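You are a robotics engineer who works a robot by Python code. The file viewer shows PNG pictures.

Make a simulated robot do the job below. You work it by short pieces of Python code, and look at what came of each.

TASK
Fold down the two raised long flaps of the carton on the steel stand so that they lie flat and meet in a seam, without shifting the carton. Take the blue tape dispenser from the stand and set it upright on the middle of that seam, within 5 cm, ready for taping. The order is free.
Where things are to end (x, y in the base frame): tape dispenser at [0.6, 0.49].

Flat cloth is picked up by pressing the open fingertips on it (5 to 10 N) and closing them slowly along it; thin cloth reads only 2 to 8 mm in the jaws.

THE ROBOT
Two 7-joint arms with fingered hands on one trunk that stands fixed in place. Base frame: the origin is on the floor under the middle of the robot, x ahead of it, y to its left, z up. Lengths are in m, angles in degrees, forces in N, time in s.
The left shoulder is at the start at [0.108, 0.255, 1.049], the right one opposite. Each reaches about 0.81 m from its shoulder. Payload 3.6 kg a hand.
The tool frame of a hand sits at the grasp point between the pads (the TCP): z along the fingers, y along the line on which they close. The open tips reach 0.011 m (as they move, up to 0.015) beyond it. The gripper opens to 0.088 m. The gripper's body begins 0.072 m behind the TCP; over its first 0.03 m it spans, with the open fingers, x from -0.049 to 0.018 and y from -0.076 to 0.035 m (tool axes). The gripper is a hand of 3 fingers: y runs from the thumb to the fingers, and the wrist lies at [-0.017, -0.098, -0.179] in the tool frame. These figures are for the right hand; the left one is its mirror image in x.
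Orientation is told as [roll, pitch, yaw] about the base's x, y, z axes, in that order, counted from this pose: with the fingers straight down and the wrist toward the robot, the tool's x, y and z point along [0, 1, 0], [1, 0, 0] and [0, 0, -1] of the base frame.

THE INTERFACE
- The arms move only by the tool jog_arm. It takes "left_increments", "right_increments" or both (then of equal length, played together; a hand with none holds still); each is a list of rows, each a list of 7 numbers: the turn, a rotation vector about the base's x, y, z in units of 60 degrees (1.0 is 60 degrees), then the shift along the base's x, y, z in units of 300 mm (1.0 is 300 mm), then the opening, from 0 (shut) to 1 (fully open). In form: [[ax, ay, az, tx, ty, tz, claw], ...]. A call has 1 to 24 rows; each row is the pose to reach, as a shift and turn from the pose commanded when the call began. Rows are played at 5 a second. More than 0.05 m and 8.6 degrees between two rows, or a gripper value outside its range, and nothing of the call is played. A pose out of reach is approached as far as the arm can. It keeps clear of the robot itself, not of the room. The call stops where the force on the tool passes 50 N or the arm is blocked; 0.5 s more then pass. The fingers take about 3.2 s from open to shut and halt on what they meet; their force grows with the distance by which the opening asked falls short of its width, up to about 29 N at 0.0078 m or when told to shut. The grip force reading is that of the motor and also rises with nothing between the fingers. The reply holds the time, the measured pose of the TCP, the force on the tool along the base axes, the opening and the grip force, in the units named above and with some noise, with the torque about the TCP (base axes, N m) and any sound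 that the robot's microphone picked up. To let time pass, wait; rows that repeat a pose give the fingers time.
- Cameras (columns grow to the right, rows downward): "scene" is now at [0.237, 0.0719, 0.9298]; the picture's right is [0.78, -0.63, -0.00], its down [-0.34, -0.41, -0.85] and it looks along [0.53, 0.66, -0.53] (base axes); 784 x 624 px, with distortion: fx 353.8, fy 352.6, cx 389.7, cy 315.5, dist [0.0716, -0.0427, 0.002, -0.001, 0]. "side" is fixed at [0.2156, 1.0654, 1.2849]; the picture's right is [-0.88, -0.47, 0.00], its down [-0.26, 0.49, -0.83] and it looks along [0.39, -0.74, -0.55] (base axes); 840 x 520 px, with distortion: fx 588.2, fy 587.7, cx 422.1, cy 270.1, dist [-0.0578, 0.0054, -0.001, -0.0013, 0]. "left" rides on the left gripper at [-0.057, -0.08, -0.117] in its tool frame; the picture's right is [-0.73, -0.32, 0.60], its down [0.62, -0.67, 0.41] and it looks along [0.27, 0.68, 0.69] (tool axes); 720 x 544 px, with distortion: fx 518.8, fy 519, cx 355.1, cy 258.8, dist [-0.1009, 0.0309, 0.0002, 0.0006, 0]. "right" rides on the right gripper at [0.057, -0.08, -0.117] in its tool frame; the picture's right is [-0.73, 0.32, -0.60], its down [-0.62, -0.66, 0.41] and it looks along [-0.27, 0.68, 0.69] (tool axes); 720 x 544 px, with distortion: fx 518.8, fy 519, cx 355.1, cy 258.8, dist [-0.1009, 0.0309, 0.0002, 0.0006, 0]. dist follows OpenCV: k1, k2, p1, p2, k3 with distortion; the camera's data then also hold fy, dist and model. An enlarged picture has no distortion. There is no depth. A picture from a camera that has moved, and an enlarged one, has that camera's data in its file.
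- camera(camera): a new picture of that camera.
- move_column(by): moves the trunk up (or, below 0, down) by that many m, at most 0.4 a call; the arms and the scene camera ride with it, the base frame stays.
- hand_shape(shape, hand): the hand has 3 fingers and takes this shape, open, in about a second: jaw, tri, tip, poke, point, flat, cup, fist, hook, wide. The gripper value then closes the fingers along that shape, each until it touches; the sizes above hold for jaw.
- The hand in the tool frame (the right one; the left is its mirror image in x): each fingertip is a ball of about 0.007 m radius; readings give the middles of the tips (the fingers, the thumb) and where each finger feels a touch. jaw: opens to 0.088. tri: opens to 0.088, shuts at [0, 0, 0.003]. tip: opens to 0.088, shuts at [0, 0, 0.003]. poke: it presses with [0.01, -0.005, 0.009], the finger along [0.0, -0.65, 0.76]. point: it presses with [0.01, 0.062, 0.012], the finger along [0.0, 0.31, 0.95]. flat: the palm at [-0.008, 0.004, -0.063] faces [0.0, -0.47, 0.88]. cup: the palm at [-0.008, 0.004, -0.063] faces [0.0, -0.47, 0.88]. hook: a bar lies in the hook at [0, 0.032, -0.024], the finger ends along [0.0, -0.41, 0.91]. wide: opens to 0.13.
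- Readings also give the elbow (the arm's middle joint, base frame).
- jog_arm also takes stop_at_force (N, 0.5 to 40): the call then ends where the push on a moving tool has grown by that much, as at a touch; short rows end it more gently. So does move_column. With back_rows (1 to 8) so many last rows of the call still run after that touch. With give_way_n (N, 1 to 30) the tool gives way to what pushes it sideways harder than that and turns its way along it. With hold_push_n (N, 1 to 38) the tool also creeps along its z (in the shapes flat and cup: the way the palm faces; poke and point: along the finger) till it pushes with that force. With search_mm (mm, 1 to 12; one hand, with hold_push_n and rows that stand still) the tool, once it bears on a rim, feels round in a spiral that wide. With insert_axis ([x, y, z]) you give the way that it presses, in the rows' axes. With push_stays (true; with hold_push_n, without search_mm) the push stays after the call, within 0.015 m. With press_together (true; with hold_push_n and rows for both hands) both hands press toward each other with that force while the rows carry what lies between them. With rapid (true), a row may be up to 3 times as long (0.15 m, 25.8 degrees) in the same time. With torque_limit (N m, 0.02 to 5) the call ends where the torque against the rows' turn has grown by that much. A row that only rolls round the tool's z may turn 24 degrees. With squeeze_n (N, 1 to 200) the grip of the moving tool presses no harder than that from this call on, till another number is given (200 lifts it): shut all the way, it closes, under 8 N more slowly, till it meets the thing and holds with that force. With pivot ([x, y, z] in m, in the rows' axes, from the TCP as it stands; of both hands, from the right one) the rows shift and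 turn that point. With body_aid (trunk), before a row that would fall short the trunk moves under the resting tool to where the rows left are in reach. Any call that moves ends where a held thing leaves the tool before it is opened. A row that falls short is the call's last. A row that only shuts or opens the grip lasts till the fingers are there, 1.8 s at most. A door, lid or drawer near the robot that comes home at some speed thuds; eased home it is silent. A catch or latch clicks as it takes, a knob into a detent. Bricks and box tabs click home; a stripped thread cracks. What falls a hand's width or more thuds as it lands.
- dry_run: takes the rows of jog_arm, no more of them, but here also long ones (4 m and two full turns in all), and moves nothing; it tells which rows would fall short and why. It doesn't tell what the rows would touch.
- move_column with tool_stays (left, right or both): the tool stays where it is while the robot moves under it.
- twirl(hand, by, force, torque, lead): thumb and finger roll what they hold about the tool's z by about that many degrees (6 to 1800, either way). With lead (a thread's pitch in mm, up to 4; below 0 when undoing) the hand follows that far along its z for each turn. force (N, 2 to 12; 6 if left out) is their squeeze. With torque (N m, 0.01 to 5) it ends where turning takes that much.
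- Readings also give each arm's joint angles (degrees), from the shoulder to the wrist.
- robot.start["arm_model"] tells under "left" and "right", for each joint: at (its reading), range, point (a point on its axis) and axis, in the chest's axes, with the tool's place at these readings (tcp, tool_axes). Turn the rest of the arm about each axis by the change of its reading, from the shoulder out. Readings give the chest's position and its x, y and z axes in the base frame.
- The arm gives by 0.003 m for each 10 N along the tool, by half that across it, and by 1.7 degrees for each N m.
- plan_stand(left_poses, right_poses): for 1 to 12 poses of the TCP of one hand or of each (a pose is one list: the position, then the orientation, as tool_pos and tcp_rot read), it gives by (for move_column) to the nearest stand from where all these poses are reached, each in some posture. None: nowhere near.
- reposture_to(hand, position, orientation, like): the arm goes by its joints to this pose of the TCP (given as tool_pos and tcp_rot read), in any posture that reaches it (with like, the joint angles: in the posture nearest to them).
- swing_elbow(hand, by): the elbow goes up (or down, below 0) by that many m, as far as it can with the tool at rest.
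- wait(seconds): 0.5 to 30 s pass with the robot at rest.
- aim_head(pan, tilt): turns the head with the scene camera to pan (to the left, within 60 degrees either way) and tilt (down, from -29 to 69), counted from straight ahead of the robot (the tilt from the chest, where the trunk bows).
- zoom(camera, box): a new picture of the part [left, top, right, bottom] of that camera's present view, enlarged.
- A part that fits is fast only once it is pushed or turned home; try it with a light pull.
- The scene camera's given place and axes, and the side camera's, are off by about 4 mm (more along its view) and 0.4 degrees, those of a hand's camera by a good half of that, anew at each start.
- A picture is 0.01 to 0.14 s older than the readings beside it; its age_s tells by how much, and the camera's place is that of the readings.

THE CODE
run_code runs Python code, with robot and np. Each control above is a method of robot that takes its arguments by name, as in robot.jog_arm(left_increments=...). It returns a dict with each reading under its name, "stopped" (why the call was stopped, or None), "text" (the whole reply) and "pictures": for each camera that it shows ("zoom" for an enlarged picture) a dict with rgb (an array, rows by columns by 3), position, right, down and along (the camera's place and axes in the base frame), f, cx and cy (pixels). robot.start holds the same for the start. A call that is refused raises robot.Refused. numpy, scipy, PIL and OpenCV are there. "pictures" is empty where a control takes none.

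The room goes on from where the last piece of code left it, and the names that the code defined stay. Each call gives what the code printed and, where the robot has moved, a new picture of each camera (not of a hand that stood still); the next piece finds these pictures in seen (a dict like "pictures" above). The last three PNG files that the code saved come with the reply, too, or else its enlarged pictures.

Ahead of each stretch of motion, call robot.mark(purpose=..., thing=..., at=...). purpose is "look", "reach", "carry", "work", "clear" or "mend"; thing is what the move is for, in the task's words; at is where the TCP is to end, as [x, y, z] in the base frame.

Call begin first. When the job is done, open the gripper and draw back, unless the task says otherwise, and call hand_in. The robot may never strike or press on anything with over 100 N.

Request:
begin()

```text
The code runs in /workdir/runs/start0.
t: 0.0
left_tool_pos: [0.3597, 0.4333, 0.9914]
left_tcp_rot: [0.0, 0.0, 0.0]
left_force: [-0.6, 0.1, 0.0]
left_wrist_torque: [0.0, 0.02, -0.03]
left_opening: 0.0876
left_grasp_force: 0.1
left_shape: jaw
left_fingertips: [[-0.0098, 0.0511, 0.0029], [0.0102, 0.0508, 0.0028], [-0.0005, -0.0512, 0.0007]]
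left_joint angles: [-15.6, 70.1, 73.3, 137.1, 88.9, -99.9, 28.2]
left_elbow: [0.0749, 0.5592, 0.9698]
right_tool_pos: [0.4893, 0.0474, 0.9945]
right_tcp_rot: [0.0, 0.1, -0.1]
right_force: [-0.4, -0.5, -0.5]
right_wrist_torque: [-0.01, 0.01, 0.01]
right_opening: 0.0876
right_grasp_force: 0.1
right_shape: jaw
right_fingertips: [[0.0098, 0.0509, 0.0026], [-0.0099, 0.0507, 0.0024], [-0.0006, -0.0508, 0.0007]]
right_joint angles: [123.3, 6.1, -85.6, 103.4, -106.1, 96.2, -84.2]
right_elbow: [0.4036, -0.2589, 1.158]
trunk travel left (down, up): [-0.194, 0.563]
chest position: [0.0921, 0.0016, 1.0522]
chest axes: [[0.9724, -0.0001, -0.2334], [-0.0002, 1.0, -0.0014], [0.2334, 0.0014, 0.9724]]
head pan, tilt: [51.1, 32.1]
at 0 s; pictures: scene, right, left, side
```

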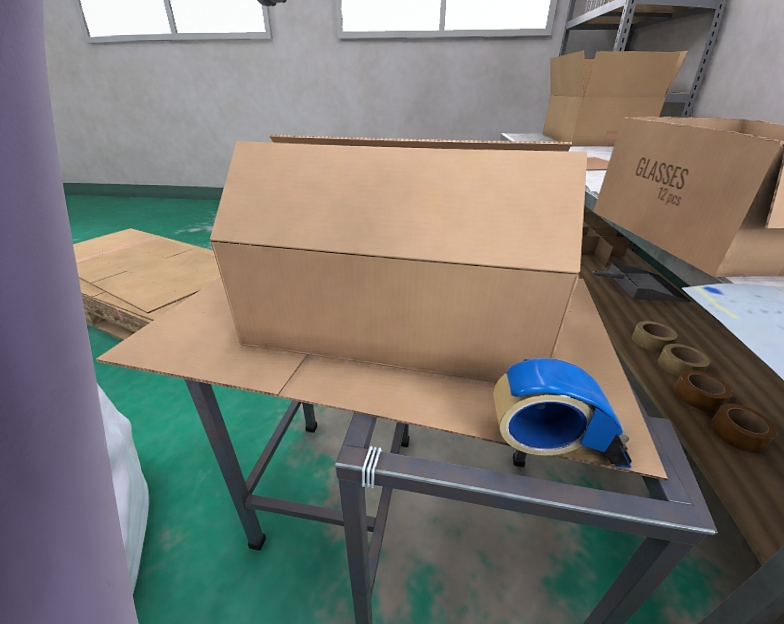

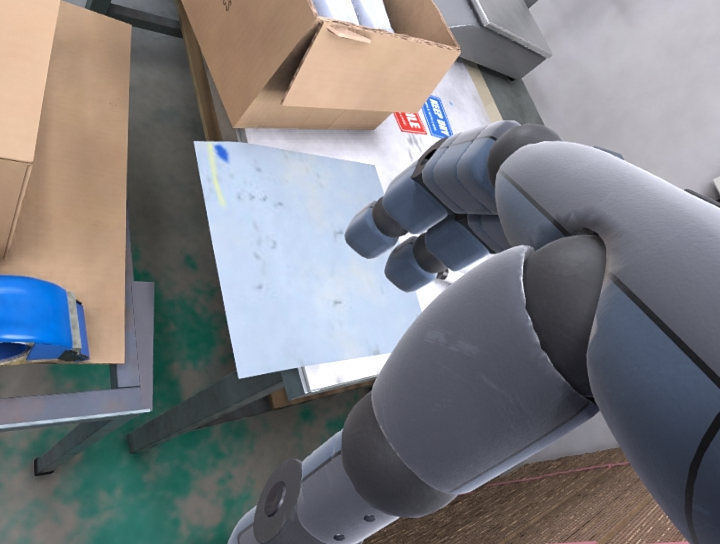

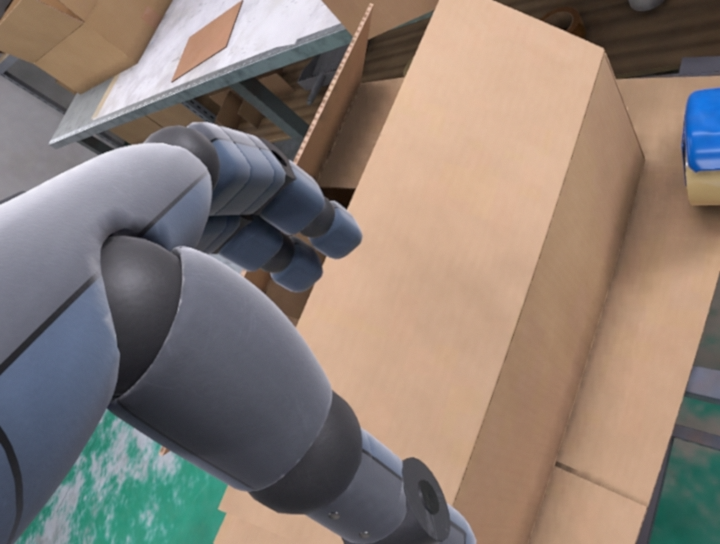

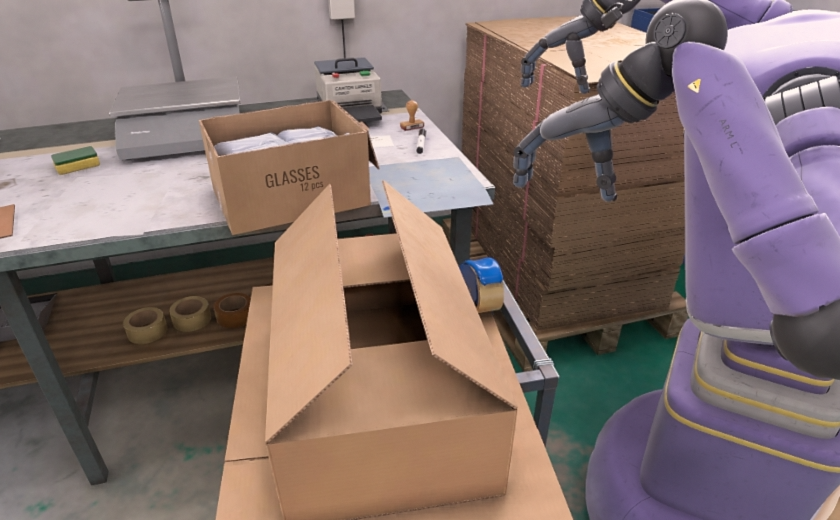

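```python
import json, cv2
from PIL import Image
st=robot.start
print(st.keys())
print(st['arm_model'])
for k,p in st['pictures'].items():
    print(k,{a:(b if a!='rgb' else b.shape) for a,b in p.items()})
    Image.fromarray(p['rgb']).save(f'/workdir/runs/start0/s_{k}.jpg')
z1=robot.zoom(camera='scene',box=[470,330,670,490])['pictures']['zoom']
z2=robot.zoom(camera='side',box=[430,230,570,330])['pictures']['zoom']
print({a:(b if a!='rgb' else b.shape) for a,b in z1.items()})
```

```text
dict_keys(['stopped', 'text', 't', 'left_tool_pos', 'left_tcp_rot', 'left_force', 'left_wrist_torque', 'left_opening', 'left_grasp_force', 'left_shape', 'left_fingertips', 'left_joint angles', 'left_elbow', 'right_tool_pos', 'right_tcp_rot', 'right_force', 'right_wrist_torque', 'right_opening', 'right_grasp_force', 'right_shape', 'right_fingertips', 'right_joint angles', 'right_elbow', 'trunk travel left (down, up)', 'chest position', 'chest axes', 'head pan, tilt', 'pictures', 'arm_model'])
{'left': {'at': [-15.59, 70.08, 73.32, 137.05, 88.92, -99.9, 28.17], 'range': [[-66.0, 170.0], [-23.0, 147.0], [-147.0, 147.0], [2.0, 144.0], [-164.0, 164.0], [-115.0, 115.0], [-172.0, 172.0]], 'point': [[0.0162, 0.1851, 0.0005], [0.0161, 0.2531, 0.0006], [0.0076, 0.3412, -0.03], [0.0029, 0.5561, -0.0783], [0.0506, 0.5387, 0.0039], [0.1324, 0.4473, 0.1566], [0.1749, 0.4473, 0.1217]], 'axis': [[0.0003, -1.0, -0.0014], [0.9641, 0.0007, -0.2654], [0.0907, -0.9406, 0.3271], [0.852, -0.0968, -0.5145], [-0.4177, 0.4668, -0.7795], [-0.2995, -0.8807, -0.367], [-0.7732, -0.0013, 0.6341]], 'slides': [False, False, False, False, False, False, False], 'tcp': [0.2696, 0.4308, 0.0057], 'tool_axes': [[0.0002, 1.0, 0.0022], [0.9718, -0.0007, 0.2359], [0.2359, 0.0021, -0.9718]]}, 'right': {'at': [123.31, 6.12, -85.61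, 103.43, -106.06, 96.22, -84.23], 'range': [[-66.0, 170.0], [-23.0, 147.0], [-147.0, 147.0], [2.0, 144.0], [-164.0, 164.0], [-115.0, 115.0], [-172.0, 172.0]], 'point': [[0.0163, -0.1881, 0.0], [0.0163, -0.2561, -0.0001], [0.0939, -0.2661, 0.0513], [0.2763, -0.2606, 0.1748], [0.2865, -0.1658, 0.1905], [0.2576, 0.0279, 0.1892], [0.3001, 0.028, 0.1543]], 'axis': [[0.0003, -1.0, -0.0014], [0.5521, 0.0013, -0.8338], [0.8291, -0.1071, 0.5488], [-0.5572, -0.0774, 0.8267], [-0.1478, 0.989, -0.007], [-0.631, -0.0997, -0.7693], [0.7731, 0.0014, -0.6343]], 'slides': [False, False, False, False, False, False, False], 'tcp': [0.3948, 0.045, 0.0383], 'tool_axes': [[-0.0006, 1.0, 0.0015], [0.9718, 0.0002, 0.2357], [0.2357, 0.0016, -0.9718]]}}
scene {'position': array([0.237 , 0.0719, 0.9298]), 'right': array([ 0.7787, -0.6274, -0.0018]), 'down': array([-0.3361, -0.4148, -0.8456]), 'along': array([ 0.5298,  0.659 , -0.5339]), 'f': 353.8, 'cx': 389.7, 'cy': 315.5, 'fy': 352.6, 'dist': array([ 0.0716, -0.0427,  0.002 , -0.001 ,  0.    ]), 'model': 'radial', 'age_s': 0.049, 'rgb': (624, 784, 3)}
right {'position': array([0.4078, 0.1054, 1.1113]), 'right': array([ 0.3211, -0.7329,  0.5998]), 'down': array([-0.6644, -0.6257, -0.4088]), 'along': array([ 0.6749, -0.2672, -0.6878]), 'f': 518.8, 'cx': 355.1, 'cy': 258.8, 'fy': 519.0, 'dist': array([-0.1009,  0.0309,  0.0002,  0.0006,  0.    ]), 'model': 'radial', 'age_s': 0.031, 'rgb': (544, 720, 3)}
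left {'position': array([0.2786, 0.3769, 1.1087]), 'right': array([-0.3185, -0.7346, -0.5992]), 'down': array([-0.6646,  0.6237, -0.4114]), 'along': array([ 0.6759,  0.2672, -0.6869]), 'f': 518.8, 'cx': 355.1, 'cy': 258.8, 'fy': 519.0, 'dist': array([-0.1009,  0.0309,  0.0002,  0.0006,  0.    ]), 'model': 'radial', 'age_s': 0.018, 'rgb': (544, 720, 3)}
side {'position': array([0.2156, 1.0654, 1.2849]), 'right': array([-0.8841, -0.4672,  0.    ]), 'down': array([-0.2578,  0.4879, -0.834 ]), 'along': array([ 0.3896, -0.7374, -0.5518]), 'f': 588.2, 'cx': 422.1, 'cy': 270.1, 'fy': 587.7, 'dist': array([-0.0578,  0.0054, -0.001 , -0.0013,  0.    ]), 'model': 'radial', 'age_s': 0.092, 'rgb': (520, 840, 3)}
{'position': array([0.237 , 0.0719, 0.9298]), 'right': array([ 0.7787, -0.6274, -0.0018]), 'down': array([-0.3361, -0.4148, -0.8456]), 'along': array([ 0.5298,  0.659 , -0.5339]), 'f': 1409.9, 'cx': -310.1, 'cy': -54.8, 'age_s': 0.049, 'rgb': (630, 784, 3)}
at 0 s; pictures: 002_zoom.png, 003_zoom.png
```

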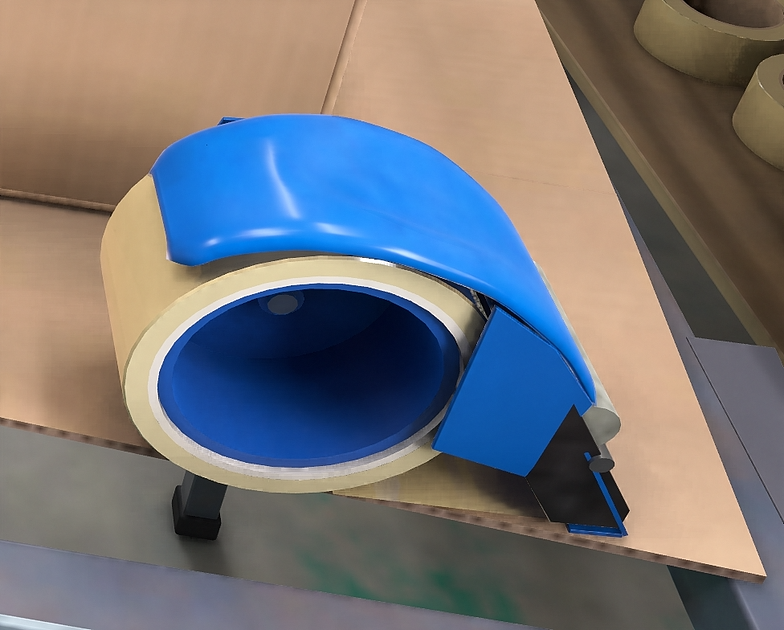

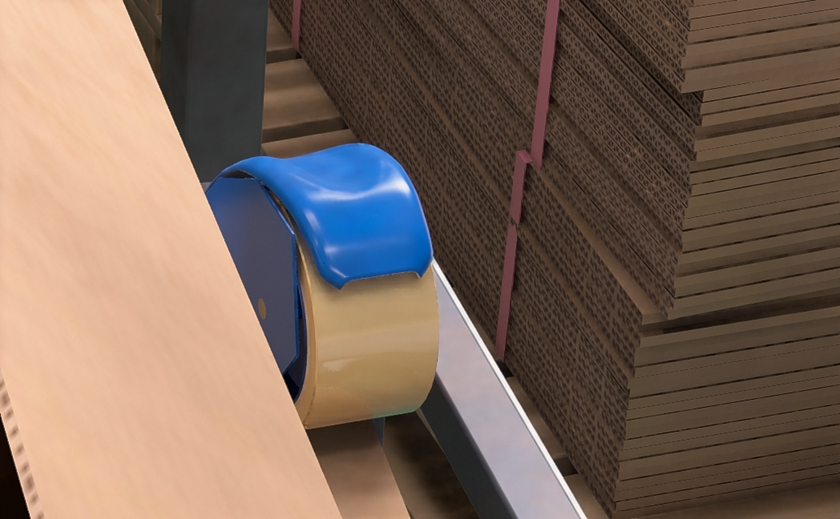

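```python
P0=st['pictures']
def ray(p,uv):
    K=np.array([[p['f'],0,p['cx']],[0,p.get('fy',p['f']),p['cy']],[0,0,1]])
    d=p.get('dist',None)
    n=cv2.undistortPoints(np.array([[uv]],float),K,np.zeros(5) if d is None else np.array(d,float))[0,0]
    v=n[0]*np.array(p['right'])+n[1]*np.array(p['down'])+np.array(p['along'])
    return np.array(p['position']),v/np.linalg.norm(v)
def tri(*obs):
    A=np.zeros((3,3));b=np.zeros(3);rs=[]
    for p,uv in obs:
        o,v=ray(p,uv);M=np.eye(3)-np.outer(v,v);A+=M;b+=M@o;rs.append((o,M))
    x=np.linalg.solve(A,b)
    return x.round(4),[round(float(np.linalg.norm(M@(x-o)))*1000,1) for o,M in rs]
def onz(p,uv,z):
    o,v=ray(p,uv);return (o+v*(z-o[2])/v[2]).round(4)
def proj(p,X):
    X=np.atleast_2d(X).astype(float)-np.array(p['position'])
    c=np.stack([X@p['right'],X@p['down'],X@p['along']],1)
    K=np.array([[p['f'],0,p['cx']],[0,p.get('fy',p['f']),p['cy']],[0,0,1]])
    d=p.get('dist',None)
    return cv2.projectPoints(c,np.zeros(3),np.zeros(3),K,np.zeros(5) if d is None else np.array(d,float))[0][:,0]
zs=robot.zoom(camera='scene',box=[190,100,610,430])['pictures']['zoom']
zd=robot.zoom(camera='side',box=[130,160,690,520])['pictures']['zoom']
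zr=robot.zoom(camera='right',box=[0,230,200,400])['pictures']['zoom']
```

```text
at 0 s; pictures: 004_zoom.png, 005_zoom.png, 006_zoom.png
```

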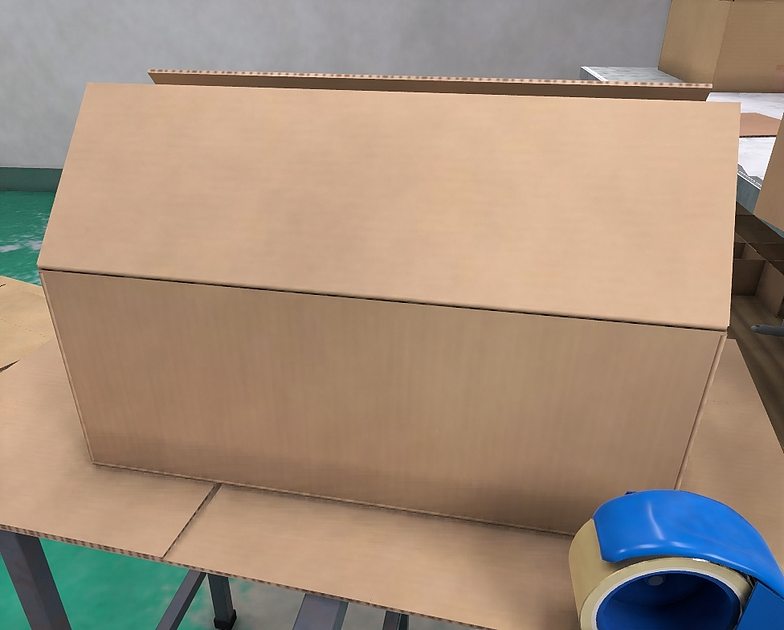

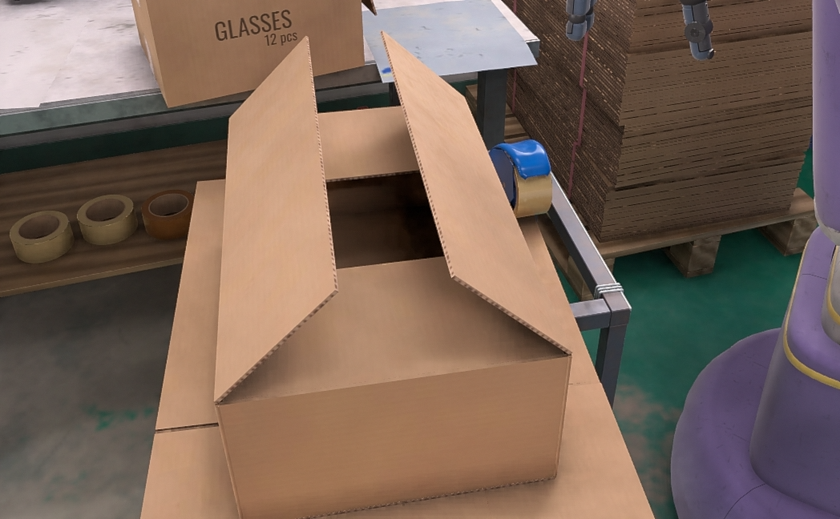

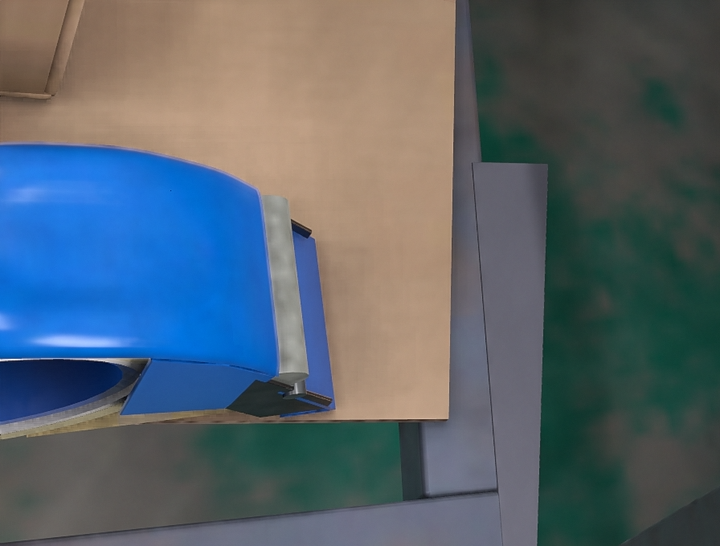

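```python
pts={}
pts['nearflap_tipL']=tri((zs,(88,83)),(zd,(452,276)))
pts['nearflap_tipR']=tri((zs,(741,102)),(zd,(383,32)))
pts['nearhingeL']=tri((zs,(38,266)),(zd,(571,352)))
pts['nearhingeR']=tri((zs,(728,329)),(zd,(465,97)),(P0['left'],(603,49)))
pts['farflap_tipL']=tri((zs,(149,70)),(zd,(337,290)))
pts['farflap_tipR']=tri((zs,(712,84)),(zd,(307,36)))
pts['nearbotL']=tri((zs,(93,463)),(zd,(556,477)))
pts['nearbotR']=tri((zr,(52,97)),(P0['left'],(645,160)))
pts['sheet corner']=tri((zr,(448,419)),(z1,(766,577)))
pts['disp blade near']=tri((zr,(334,408)),(z1,(626,535)))
pts['disp plate low']=tri((zr,(122,414)),(z1,(434,450)))
pts['disp plate top']=tri((zr,(152,359)),(z1,(496,306)))
for k,v in pts.items(): print(k,v)
```

```text
nearflap_tipL (array([0.4236, 0.6457, 0.8673]), [1.3, 1.3])
nearflap_tipR (array([0.7015, 0.285 , 0.8636]), [3.8, 3.8])
nearhingeL (array([0.3425, 0.5778, 0.7617]), [3.2, 3.2])
nearhingeR (array([0.6217, 0.2209, 0.759 ]), [1.0, 1.0, 1.4])
farflap_tipL (array([0.4931, 0.6975, 0.8671]), [0.1, 0.1])
farflap_tipR (array([0.7726, 0.3412, 0.8647]), [2.6, 2.6])
nearbotL (array([0.3422, 0.5749, 0.5892]), [3.3, 3.3])
nearbotR (array([0.6196, 0.223 , 0.586 ]), [1.0, 1.0])
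sheet corner (array([0.6059, 0.0719, 0.583 ]), [2.2, 2.2])
disp blade near (array([0.5894, 0.1008, 0.5838]), [2.1, 2.1])
disp plate low (array([0.5485, 0.1421, 0.6114]), [2.1, 2.1])
disp plate top (array([0.5468, 0.1416, 0.6677]), [2.0, 2.0])
at 0 s; pictures: none, as the robot has not moved
```

```python
fL=onz(zd,(215,403),0.761); fR=onz(zd,(229,119),0.760); nL=onz(zd,(571,352),0.761); nR=onz(zd,(465,97),0.760)
print(fL,fR,nL,nR,(fL+fR+nL+nR)/4)
u=(pts['nearhingeR'][0]-pts['nearhingeL'][0])+(pts['nearflap_tipR'][0]-pts['nearflap_tipL'][0])+(pts['farflap_tipR'][0]-pts['farflap_tipL'][0]);u[2]=0;u/=np.linalg.norm(u)
n=np.array([-u[1],u[0],0]);print(u,n,np.degrees(np.arctan2(n[1],n[0])))
C=np.mean([pts[k][0] for k in ['nearflap_tipL','nearflap_tipR','farflap_tipL','farflap_tipR']],0);C[2]=0;print(C)
def loc(x): x=np.array(x)-C; return np.array([x@u,x@n,x[2]]).round(4)
def W(a,b,z): return C+a*u+b*n+np.array([0,0,z])
for k,v in pts.items(): print(k,loc(v[0]))
for x in (fL,fR,nL,nR): print(loc(x))
for uv in [(328,181),(419,171),(337,268),(443,257)]: print('short flap edge',loc(onz(zd,uv,0.757)))
zl=robot.zoom(camera='left',box=[600,70,720,220])['pictures']['zoom']
z3=robot.zoom(camera='scene',box=[485,345,645,480])['pictures']['zoom']
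zr2=robot.zoom(camera='right',box=[0,265,130,375])['pictures']['zoom']
```

```text
[0.5761 0.7586 0.761 ] [0.853  0.4078 0.76  ] [0.3459 0.5759 0.761 ] [0.62   0.2222 0.76  ] [0.59875  0.491125 0.7605  ]
[ 0.61455579 -0.78887337  0.        ] [0.78887337 0.61455579 0.        ] 37.91964993495748
[0.5977  0.49235 0.     ]
nearflap_tipL [-0.228  -0.0431  0.8673]
nearflap_tipR [ 0.2274 -0.0455  0.8636]
nearhingeL [-0.2242 -0.1488  0.7617]
nearhingeR [ 0.2289 -0.1479  0.759 ]
farflap_tipL [-0.2261  0.0436  0.8671]
farflap_tipR [0.2267 0.0451 0.8647]
nearbotL [-0.2221 -0.1508  0.5892]
nearbotR [ 0.2259 -0.1483  0.586 ]
sheet corner [ 0.3367 -0.2519  0.583 ]
disp blade near [ 0.3038 -0.2472  0.5838]
disp plate low [ 0.2461 -0.2541  0.6114]
disp plate top [ 0.2454 -0.2557  0.6677]
[-0.2233  0.1466  0.761 ]
[0.2236 0.1494 0.76  ]
[-0.2207 -0.1473  0.761 ]
[ 0.2268 -0.1484  0.76  ]
short flap edge [0.0731 0.038  0.757 ]
short flap edge [ 0.0749 -0.0642  0.757 ]
short flap edge [-0.0741  0.0392  0.757 ]
short flap edge [-0.076  -0.0639  0.757 ]
at 0 s; pictures: 007_zoom.png, 008_zoom.png, 009_zoom.png
```

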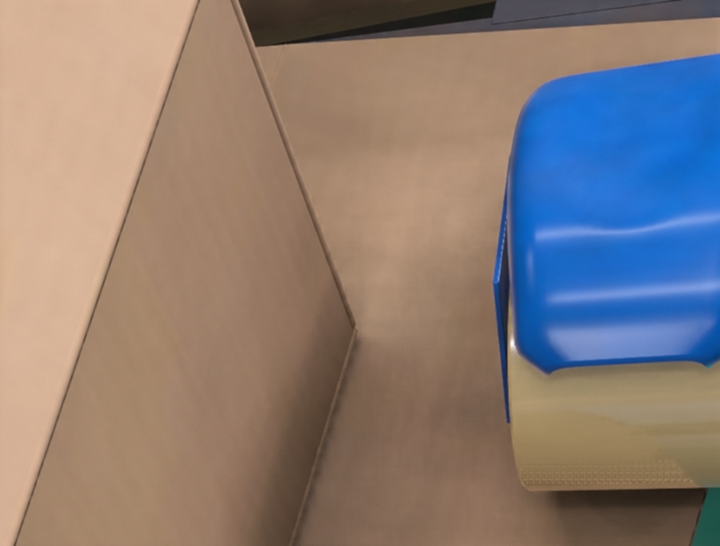

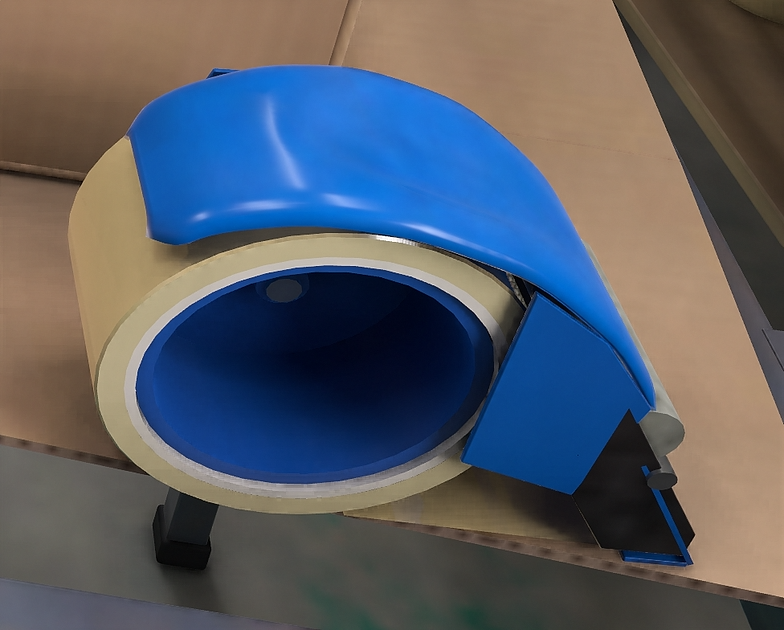

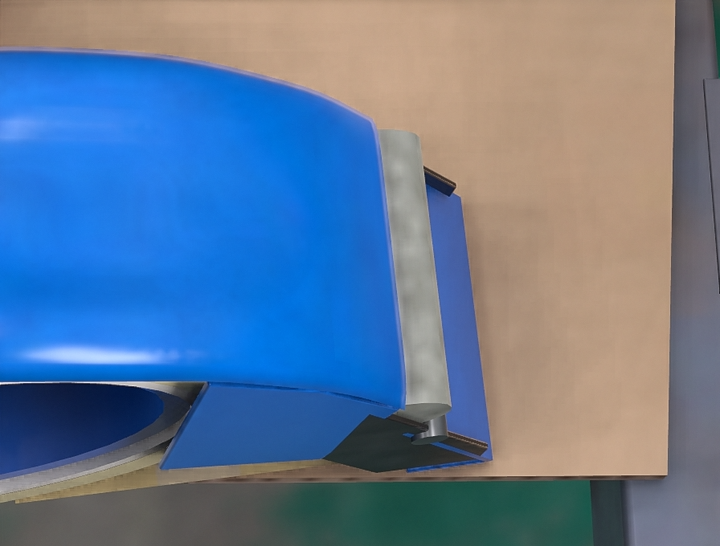

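```python
from scipy.optimize import least_squares
from scipy.spatial.transform import Rotation as R, Slerp
a=onz(zr2,(492,460),0.585);b=onz(zr2,(461,196),0.585);print(loc(a),loc(b),np.linalg.norm(a-b),np.degrees(np.arctan2(*(b-a)[[1,0]])))
print('hood rear near',[(loc(x[0]),x[1]) for x in [tri((z3,(148,236)),(z2,(420,278)),(zl,(706,365)))]])
print('hood rear far',[(loc(x[0]),x[1]) for x in [tri((z3,(128,137)),(z2,(340,289)),(zl,(550,374)))]])
print('plate top',[(loc(x[0]),x[1]) for x in [tri((z3,(214,69)),(z2,(259,179)))]])
print('roller near',[(loc(x[0]),x[1]) for x in [tri((z3,(662,433)),(zr2,(424,411)))]])
outer=[(95,385),(110,325),(160,275),(230,245),(320,234),(400,241),(470,268),(110,438),(160,482),(230,507),(300,514),(380,504),(440,482)]
inner=[(137,385),(160,330),(230,283),(330,266),(420,282),(480,325),(493,370),(460,425),(400,464),(300,483),(210,468),(155,430)]
def res(x,ret=False):
    c=x[:3];ax=np.array([np.cos(x[3]),np.sin(x[3]),0]);r=[]
    for L,rad in((outer,x[4]),(inner,x[5])):
        for uv in L:
            o,v=ray(z3,uv);t=(c-o)@ax/(v@ax);r.append(np.linalg.norm(o+t*v-c)-rad)
    r.append(c[2]-x[4]-0.585)
    return r
s=least_squares(res,[0.52,0.17,0.64,0.75,0.05,0.037]);print(s.x,loc(s.x[:3]),np.degrees(s.x[3]),np.abs(s.fun).max())
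print(robot.plan_stand(left_poses=[[0.598,0.492,0.76,0,0,38],[0.598,0.492,0.90,0,0,38],[0.55,0.18,0.65,0,0,44]])['text'])
print(robot.plan_stand(right_poses=[list(W(0.18,0,0.77))+[0,0,38]])['text'])
print(robot.plan_stand(right_poses=[list(W(0.18,0,0.77))+[0,-30,38]])['text'])
print(robot.plan_stand(right_poses=[list(W(0.0,0,0.84))+[0,-20,38]])['text'])
```

```text
[ 0.3019 -0.2468  0.585 ] [ 0.2963 -0.1915  0.585 ] 0.05552089696681784 43.759393596827955
hood rear near [(array([ 0.1709, -0.2492,  0.6605]), [0.7, 0.6, 0.6])]
hood rear far [(array([ 0.1671, -0.2187,  0.662 ]), [0.2, 0.5, 0.5])]
plate top [(array([ 0.1923, -0.2002,  0.6833]), [11.8, 11.8])]
roller near [(array([ 0.2836, -0.2495,  0.6268]), [2.0, 2.0])]
[0.52387621 0.16875193 0.63121398 0.76536893 0.04617391 0.03636619] [ 0.2099 -0.2571  0.6312] 43.85240966828066 0.0017383706649901146
by: 0.0
by: None
by: None
by: None
at 0 s; pictures: scene, side
```

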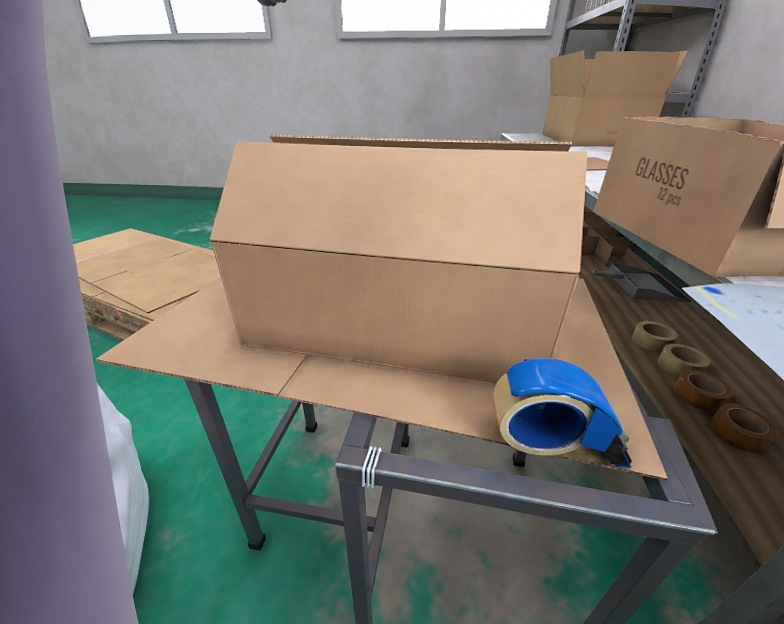

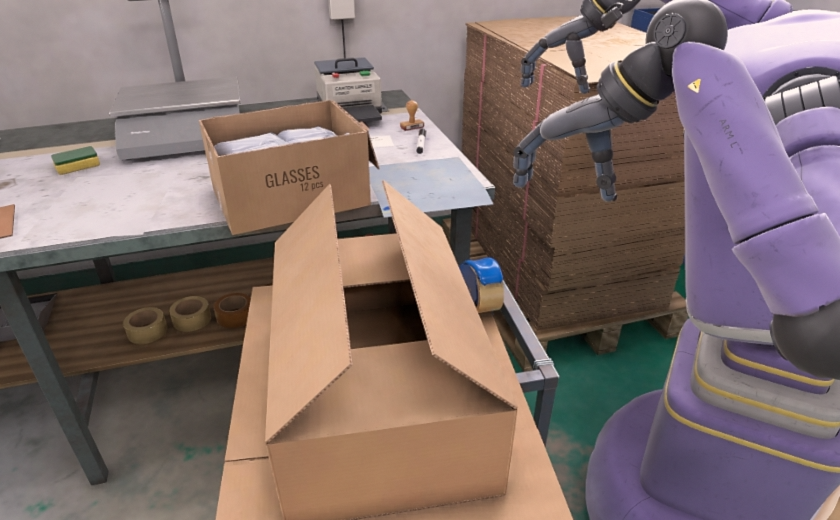

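```python
R0=R.from_matrix(np.array([[0,1,0],[1,0,0],[0,0,-1]]).T)
def rot(rpy): return R.from_euler('xyz',rpy,degrees=True)
last=st
def show(r,side='left'):
    for k in ['stopped','t']+[side+'_'+x for x in ['tool_pos','tcp_rot','force','wrist_torque','opening','grasp_force','fingertips','joint angles','elbow']]: print(k,r.get(k))
def bez(ctrl,N,ease=True):
    ctrl=np.array(ctrl,float);t=np.linspace(0,1,400)
    from math import comb
    m=len(ctrl)-1
    Pp=sum(comb(m,i)*(t**i*(1-t)**(m-i))[:,None]*ctrl[i] for i in range(m+1))
    s=np.r_[0,np.cumsum(np.linalg.norm(np.diff(Pp,axis=0),axis=1))];s/=s[-1]
    k=np.arange(1,N+1)/N
    e=(1-np.cos(np.pi*k))/2 if ease else k
    e=0.75*e+0.25*k
    return np.stack([np.interp(e,s,Pp[:,j]) for j in range(3)],1),e
def mkrows(p0,r0,Ps,Rs,claws):
    rows=[]
    for p,r,c in zip(Ps,Rs,claws):
        rv=np.degrees((r*r0.inv()).as_rotvec())/60
        rows.append([float(x) for x in list(rv)+list((np.array(p)-p0)/0.3)+[c]])
    A=np.vstack([np.zeros(7),rows]);d=np.diff(A,axis=0)
    print('max step m/deg',np.linalg.norm(d[:,3:6],axis=1).max()*0.3,np.linalg.norm(d[:,:3],axis=1).max()*60)
    return rows
def sl(r0,r1,e): return list(Slerp([0,1],R.concatenate([r0,r1]))(np.clip(e,0,1)))
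C=np.array([0.598,0.492,0]);YAW=37.9
p0=np.array(st['left_tool_pos']);r0=rot(st['left_tcp_rot'])
pA=W(0,0,0.868)
Ps,e=bez([p0,W(0,-0.01,0.97),W(0,0,0.95),pA],11)
rowsA=mkrows(p0,r0,Ps,sl(r0,rot([0,0,YAW]),e/0.85),[1]*11)
print([loc(p) for p in Ps])
extra=mkrows(p0,r0,[W(0,0,0.755)],[rot([0,0,YAW])],[1])
print(robot.dry_run(left_increments=rowsA+extra)['text'])
```

```text
max step m/deg 0.04048493916797256 5.772544605037371
[array([-0.0951, -0.2134,  0.9903]), array([-0.0863, -0.1944,  0.9883]), array([-0.0742, -0.1683,  0.9853]), array([-0.0595, -0.1366,  0.981 ]), array([-0.0434, -0.1014,  0.9751]), array([-0.0272, -0.0653,  0.9665]), array([-0.0126, -0.0319,  0.9525]), array([-0.003 , -0.0088,  0.9285]), array([-3.000e-04, -1.300e-03,  9.008e-01]), array([-0.000e+00, -1.000e-04,  8.799e-01]), array([0.   , 0.   , 0.868])]
max step m/deg 0.34076023829079577 37.9
every row is in reach
left fingertips at the last pose, as now bent (base frame): [[0.643, 0.515, 0.754], [0.631, 0.531, 0.754], [0.556, 0.46, 0.756]]
at 0 s; pictures: scene, side
```

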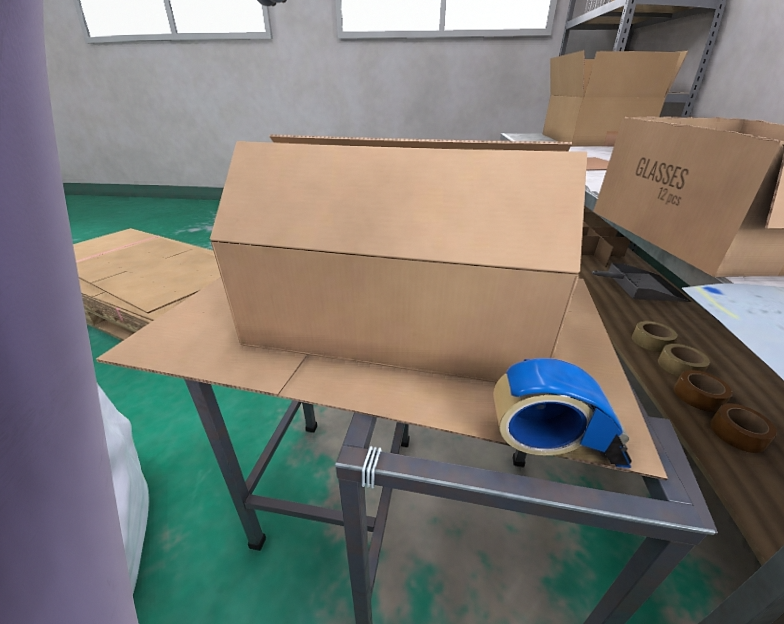

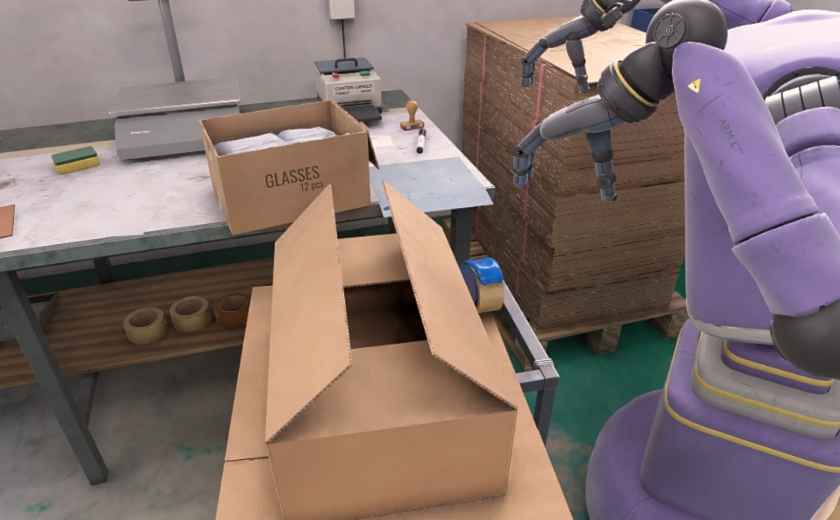

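```python
robot.mark(purpose='reach',thing='the two raised long flaps of the carton',at=[float(x) for x in pA])
r=robot.hand_shape(shape='wide',hand='left');print(r['left_fingertips'],r['left_opening'])
last=robot.jog_arm(left_increments=rowsA);print(last['text'])
cmd_p=pA.copy();cmd_r=rot([0,0,YAW])
```

```text
[[-0.0105, 0.0706, -0.0106], [0.0094, 0.0709, -0.0098], [0.001, -0.071, -0.0118]] 0.1294
t: 4.3
left_tool_pos: [0.5978, 0.49, 0.8702]
left_tcp_rot: [-0.1, 0.1, 37.8]
left_force: [-0.7, -0.2, 0.1]
left_wrist_torque: [0.0, -0.02, 0.01]
left_opening: 0.1287
left_grasp_force: 0.1
left_shape: wide
left_fingertips: [[-0.0106, 0.072, -0.011], [0.0099, 0.072, -0.0099], [-0.0004, -0.0709, -0.0125]]
left_joint angles: [-44.0, 112.7, 48.3, 97.7, 64.2, -63.7, 75.3]
left_elbow: [0.236, 0.537, 1.1104]
right_tool_pos: [0.488, 0.0472, 0.9948]
right_tcp_rot: [0.0, 0.1, -0.1]
right_force: [-0.1, 0.5, 0.1]
right_wrist_torque: [-0.02, 0.0, 0.04]
right_opening: 0.0876
right_grasp_force: 0.1
right_shape: jaw
right_fingertips: [[0.0098, 0.0509, 0.0026], [-0.0099, 0.0507, 0.0024], [-0.0006, -0.0508, 0.0007]]
right_joint angles: [123.3, 6.1, -85.6, 103.6, -106.0, 96.3, -84.1]
right_elbow: [0.4036, -0.2589, 1.158]
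left joints allow a turn about the tool's z of: [120.0, -110.0]
trunk travel left (down, up): [-0.194, 0.563]
chest position: [0.0929, 0.0009, 1.0521]
chest axes: [[0.9723, -0.0003, -0.2339], [0.0, 1.0, -0.0013], [0.2339, 0.0013, 0.9723]]
head pan, tilt: [51.1, 32.1]
at 4 s; pictures: scene, left, side
```

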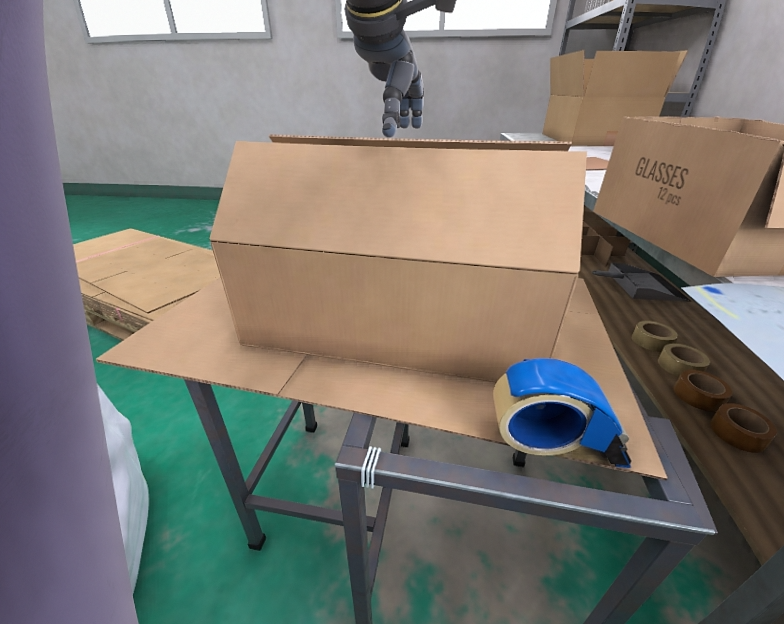

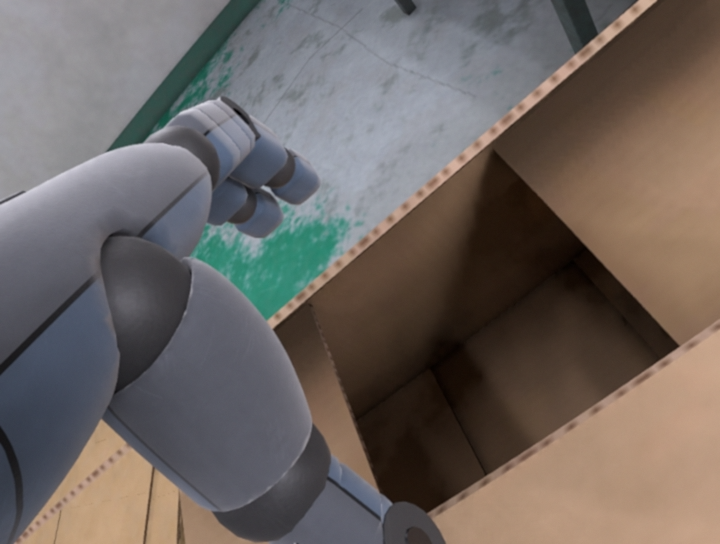

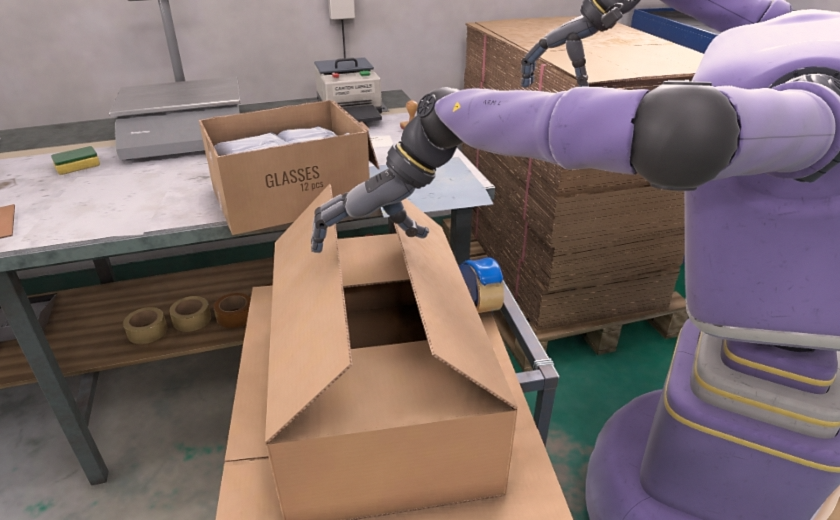

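```python
pB=W(0,0,0.756)
robot.mark(purpose='work',thing='the two raised long flaps of the carton',at=[float(x) for x in pB])
zz=np.r_[np.linspace(0.868,0.768,21)[1:],0.764,0.761,0.758,0.756]
rows=mkrows(cmd_p,cmd_r,[W(0,0,z) for z in zz],[cmd_r]*24,[1]*24)
last=robot.jog_arm(left_increments=rows,stop_at_force=14);print(last['text'])
```

```text
max step m/deg 0.0050000000000001155 0.0
t: 9.5
left_tool_pos: [0.5964, 0.4917, 0.7576]
left_tcp_rot: [-0.1, 0.2, 37.8]
left_force: [0.1, 0.1, -0.5]
left_wrist_torque: [0.0, 0.0, 0.03]
left_opening: 0.1288
left_grasp_force: 0.1
left_shape: wide
left_fingertips: [[-0.0106, 0.072, -0.011], [0.0099, 0.072, -0.0099], [-0.0004, -0.0709, -0.0125]]
left_joint angles: [-52.3, 120.3, 34.0, 93.5, 55.3, -46.5, 92.6]
left_elbow: [0.2752, 0.5174, 1.1003]
right_tool_pos: [0.4879, 0.0472, 0.9949]
right_tcp_rot: [0.0, 0.1, -0.1]
right_force: [0.0, 0.8, 0.2]
right_wrist_torque: [0.01, -0.02, 0.01]
right_opening: 0.0876
right_grasp_force: 0.1
right_shape: jaw
right_fingertips: [[0.0098, 0.0509, 0.0026], [-0.0099, 0.0507, 0.0024], [-0.0006, -0.0508, 0.0007]]
right_joint angles: [123.3, 6.1, -85.7, 103.6, -106.0, 96.3, -84.1]
right_elbow: [0.4054, -0.2598, 1.16]
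left joints allow a turn about the tool's z of: [30.0, -80.0]
trunk travel left (down, up): [-0.194, 0.563]
chest position: [0.0927, 0.0009, 1.0526]
chest axes: [[0.9724, -0.0003, -0.2334], [0.0, 1.0, -0.0013], [0.2334, 0.0013, 0.9724]]
head pan, tilt: [51.1, 32.1]
at 9 s; pictures: scene, left, side
```

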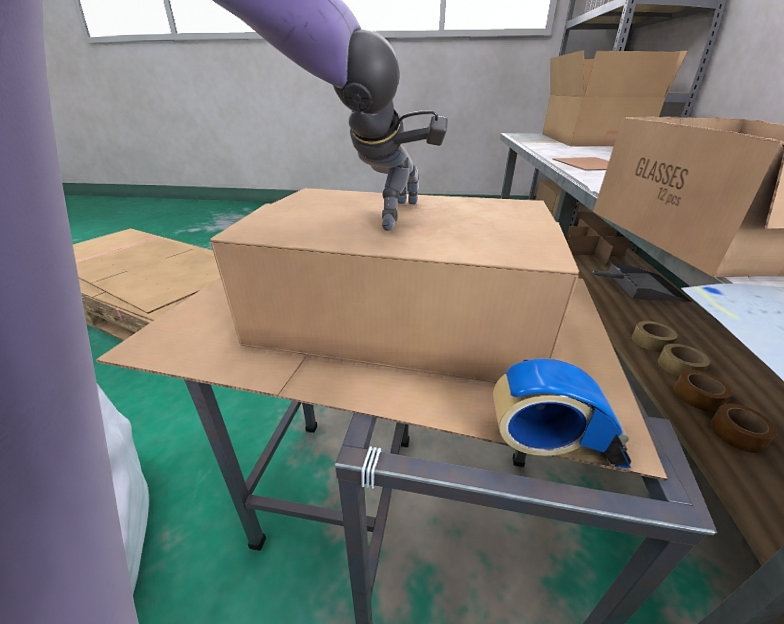

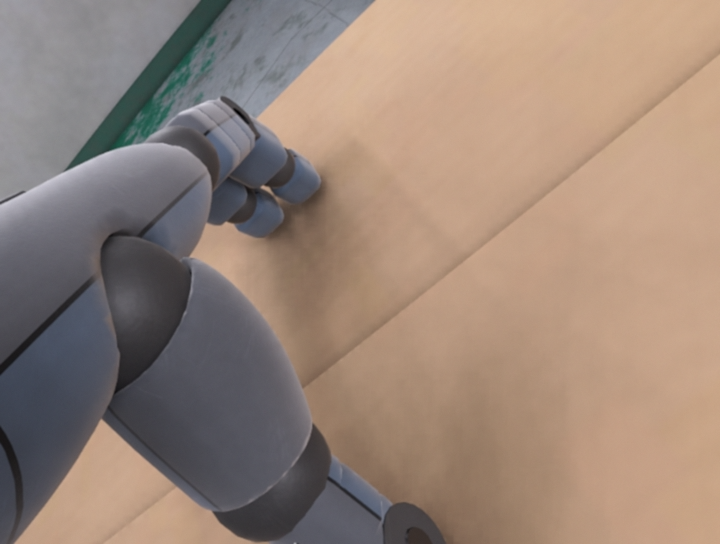

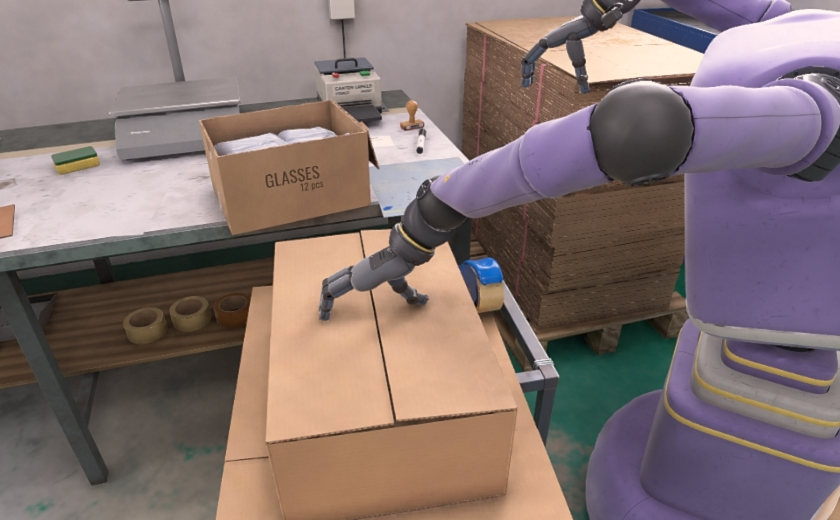

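```python
cmd_p=pB.copy()
za=robot.zoom(camera='side',box=[250,350,530,480])['pictures']['zoom']
z2b=robot.zoom(camera='side',box=[430,240,530,325])['pictures']['zoom']
zb=robot.zoom(camera='scene',box=[190,150,600,300])['pictures']['zoom']
```

```text
at 9 s; pictures: 022_zoom.png, 023_zoom.png, 024_zoom.png
```

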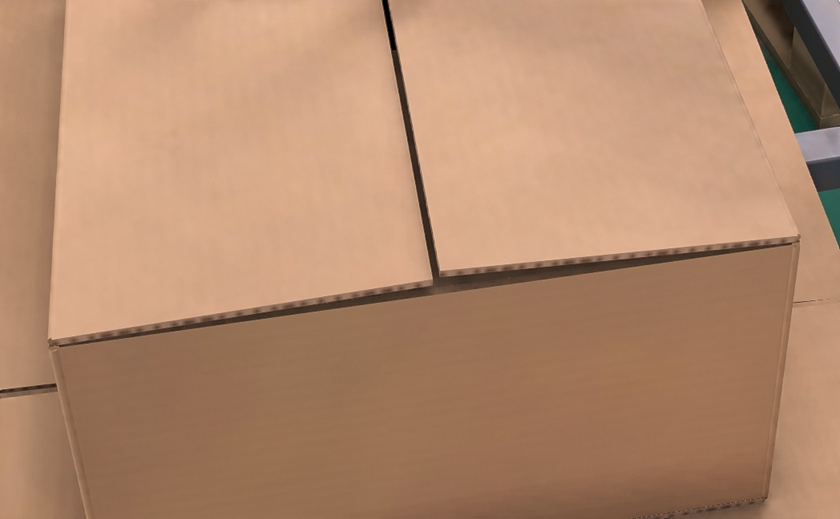

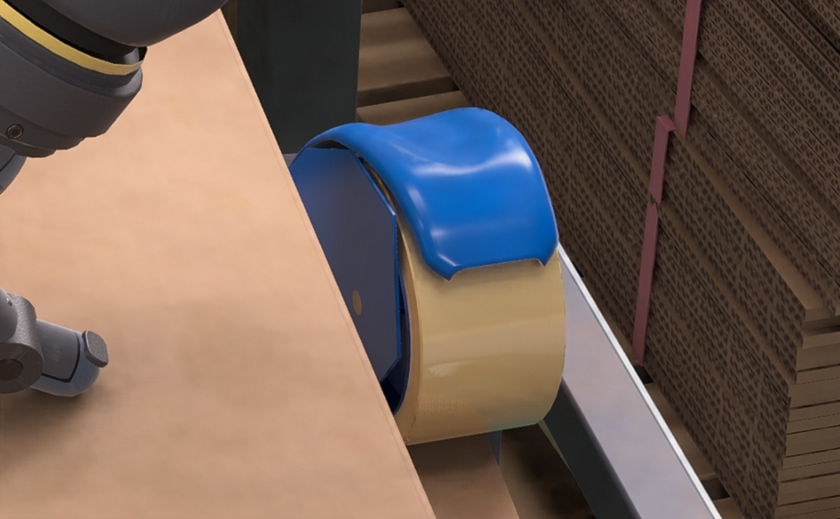

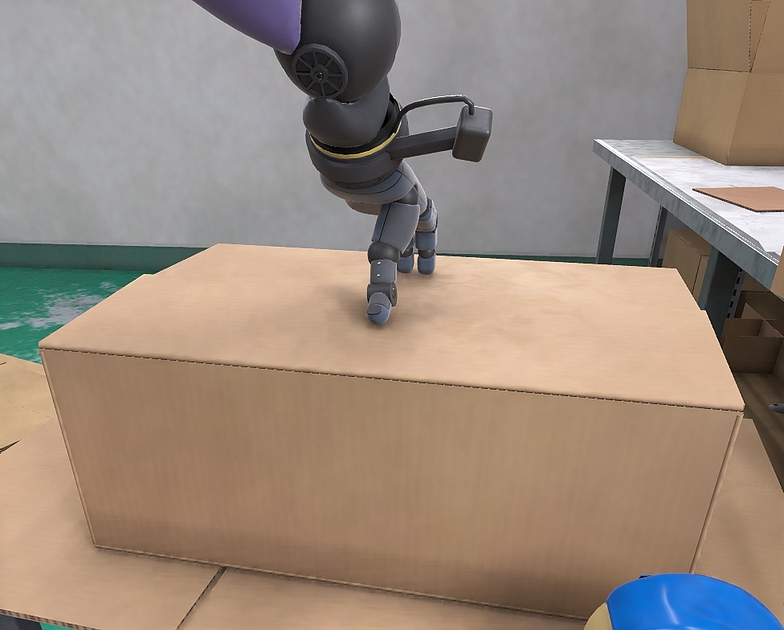

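```python
pB2=W(0,0,0.750); rB2=R.from_rotvec(u*np.radians(1.0))*cmd_r
robot.mark(purpose='work',thing='the two raised long flaps of the carton',at=[float(x) for x in pB2])
zz=np.linspace(0.756,0.750,6)[1:]
rows=mkrows(cmd_p,cmd_r,[W(0,0,z) for z in zz],sl(cmd_r,rB2,np.array([.5,1,1,1,1])),[1]*5)
last=robot.jog_arm(left_increments=rows,stop_at_force=5);print(last['text'])
za=robot.zoom(camera='side',box=[250,350,530,480])['pictures']['zoom']
```

```text
max step m/deg 0.00120000000000009 0.5000000000000001
t: 10.8
left_tool_pos: [0.5965, 0.4907, 0.7544]
left_tcp_rot: [0.1, -0.8, 37.8]
left_force: [-0.9, 1.0, 2.4]
left_wrist_torque: [-0.1, 0.07, -0.01]
left_opening: 0.1293
left_grasp_force: 0.1
left_shape: wide
left_fingertips: [[-0.0106, 0.072, -0.011], [0.0099, 0.072, -0.0099], [-0.0006, -0.0717, -0.0137]]
left_touch: [[-0.01, 0.072, -0.0048], [0.0102, 0.0722, -0.0036], [-0.0004, -0.0724, -0.0068]]
left_joint angles: [-53.1, 120.5, 34.0, 93.9, 52.6, -46.6, 94.9]
left_elbow: [0.2743, 0.5164, 1.0959]
right_tool_pos: [0.4879, 0.0472, 0.9949]
right_tcp_rot: [0.0, 0.1, -0.1]
right_force: [-0.3, -0.2, -0.1]
right_wrist_torque: [0.0, -0.03, 0.03]
right_opening: 0.0876
right_grasp_force: 0.0
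right_shape: jaw
right_fingertips: [[0.0098, 0.0509, 0.0026], [-0.0099, 0.0507, 0.0024], [-0.0006, -0.0508, 0.0007]]
right_joint angles: [123.2, 6.1, -85.7, 103.6, -106.1, 96.2, -84.1]
right_elbow: [0.4054, -0.2598, 1.16]
left joints allow a turn about the tool's z of: [30.0, -80.0]
trunk travel left (down, up): [-0.194, 0.563]
chest position: [0.0932, 0.0021, 1.0532]
chest axes: [[0.9725, -0.0002, -0.2331], [-0.0001, 1.0, -0.0013], [0.2331, 0.0012, 0.9725]]
head pan, tilt: [51.1, 32.1]
heard: thud, thud
at 11 s; pictures: scene, left, side, 026_zoom.png
```

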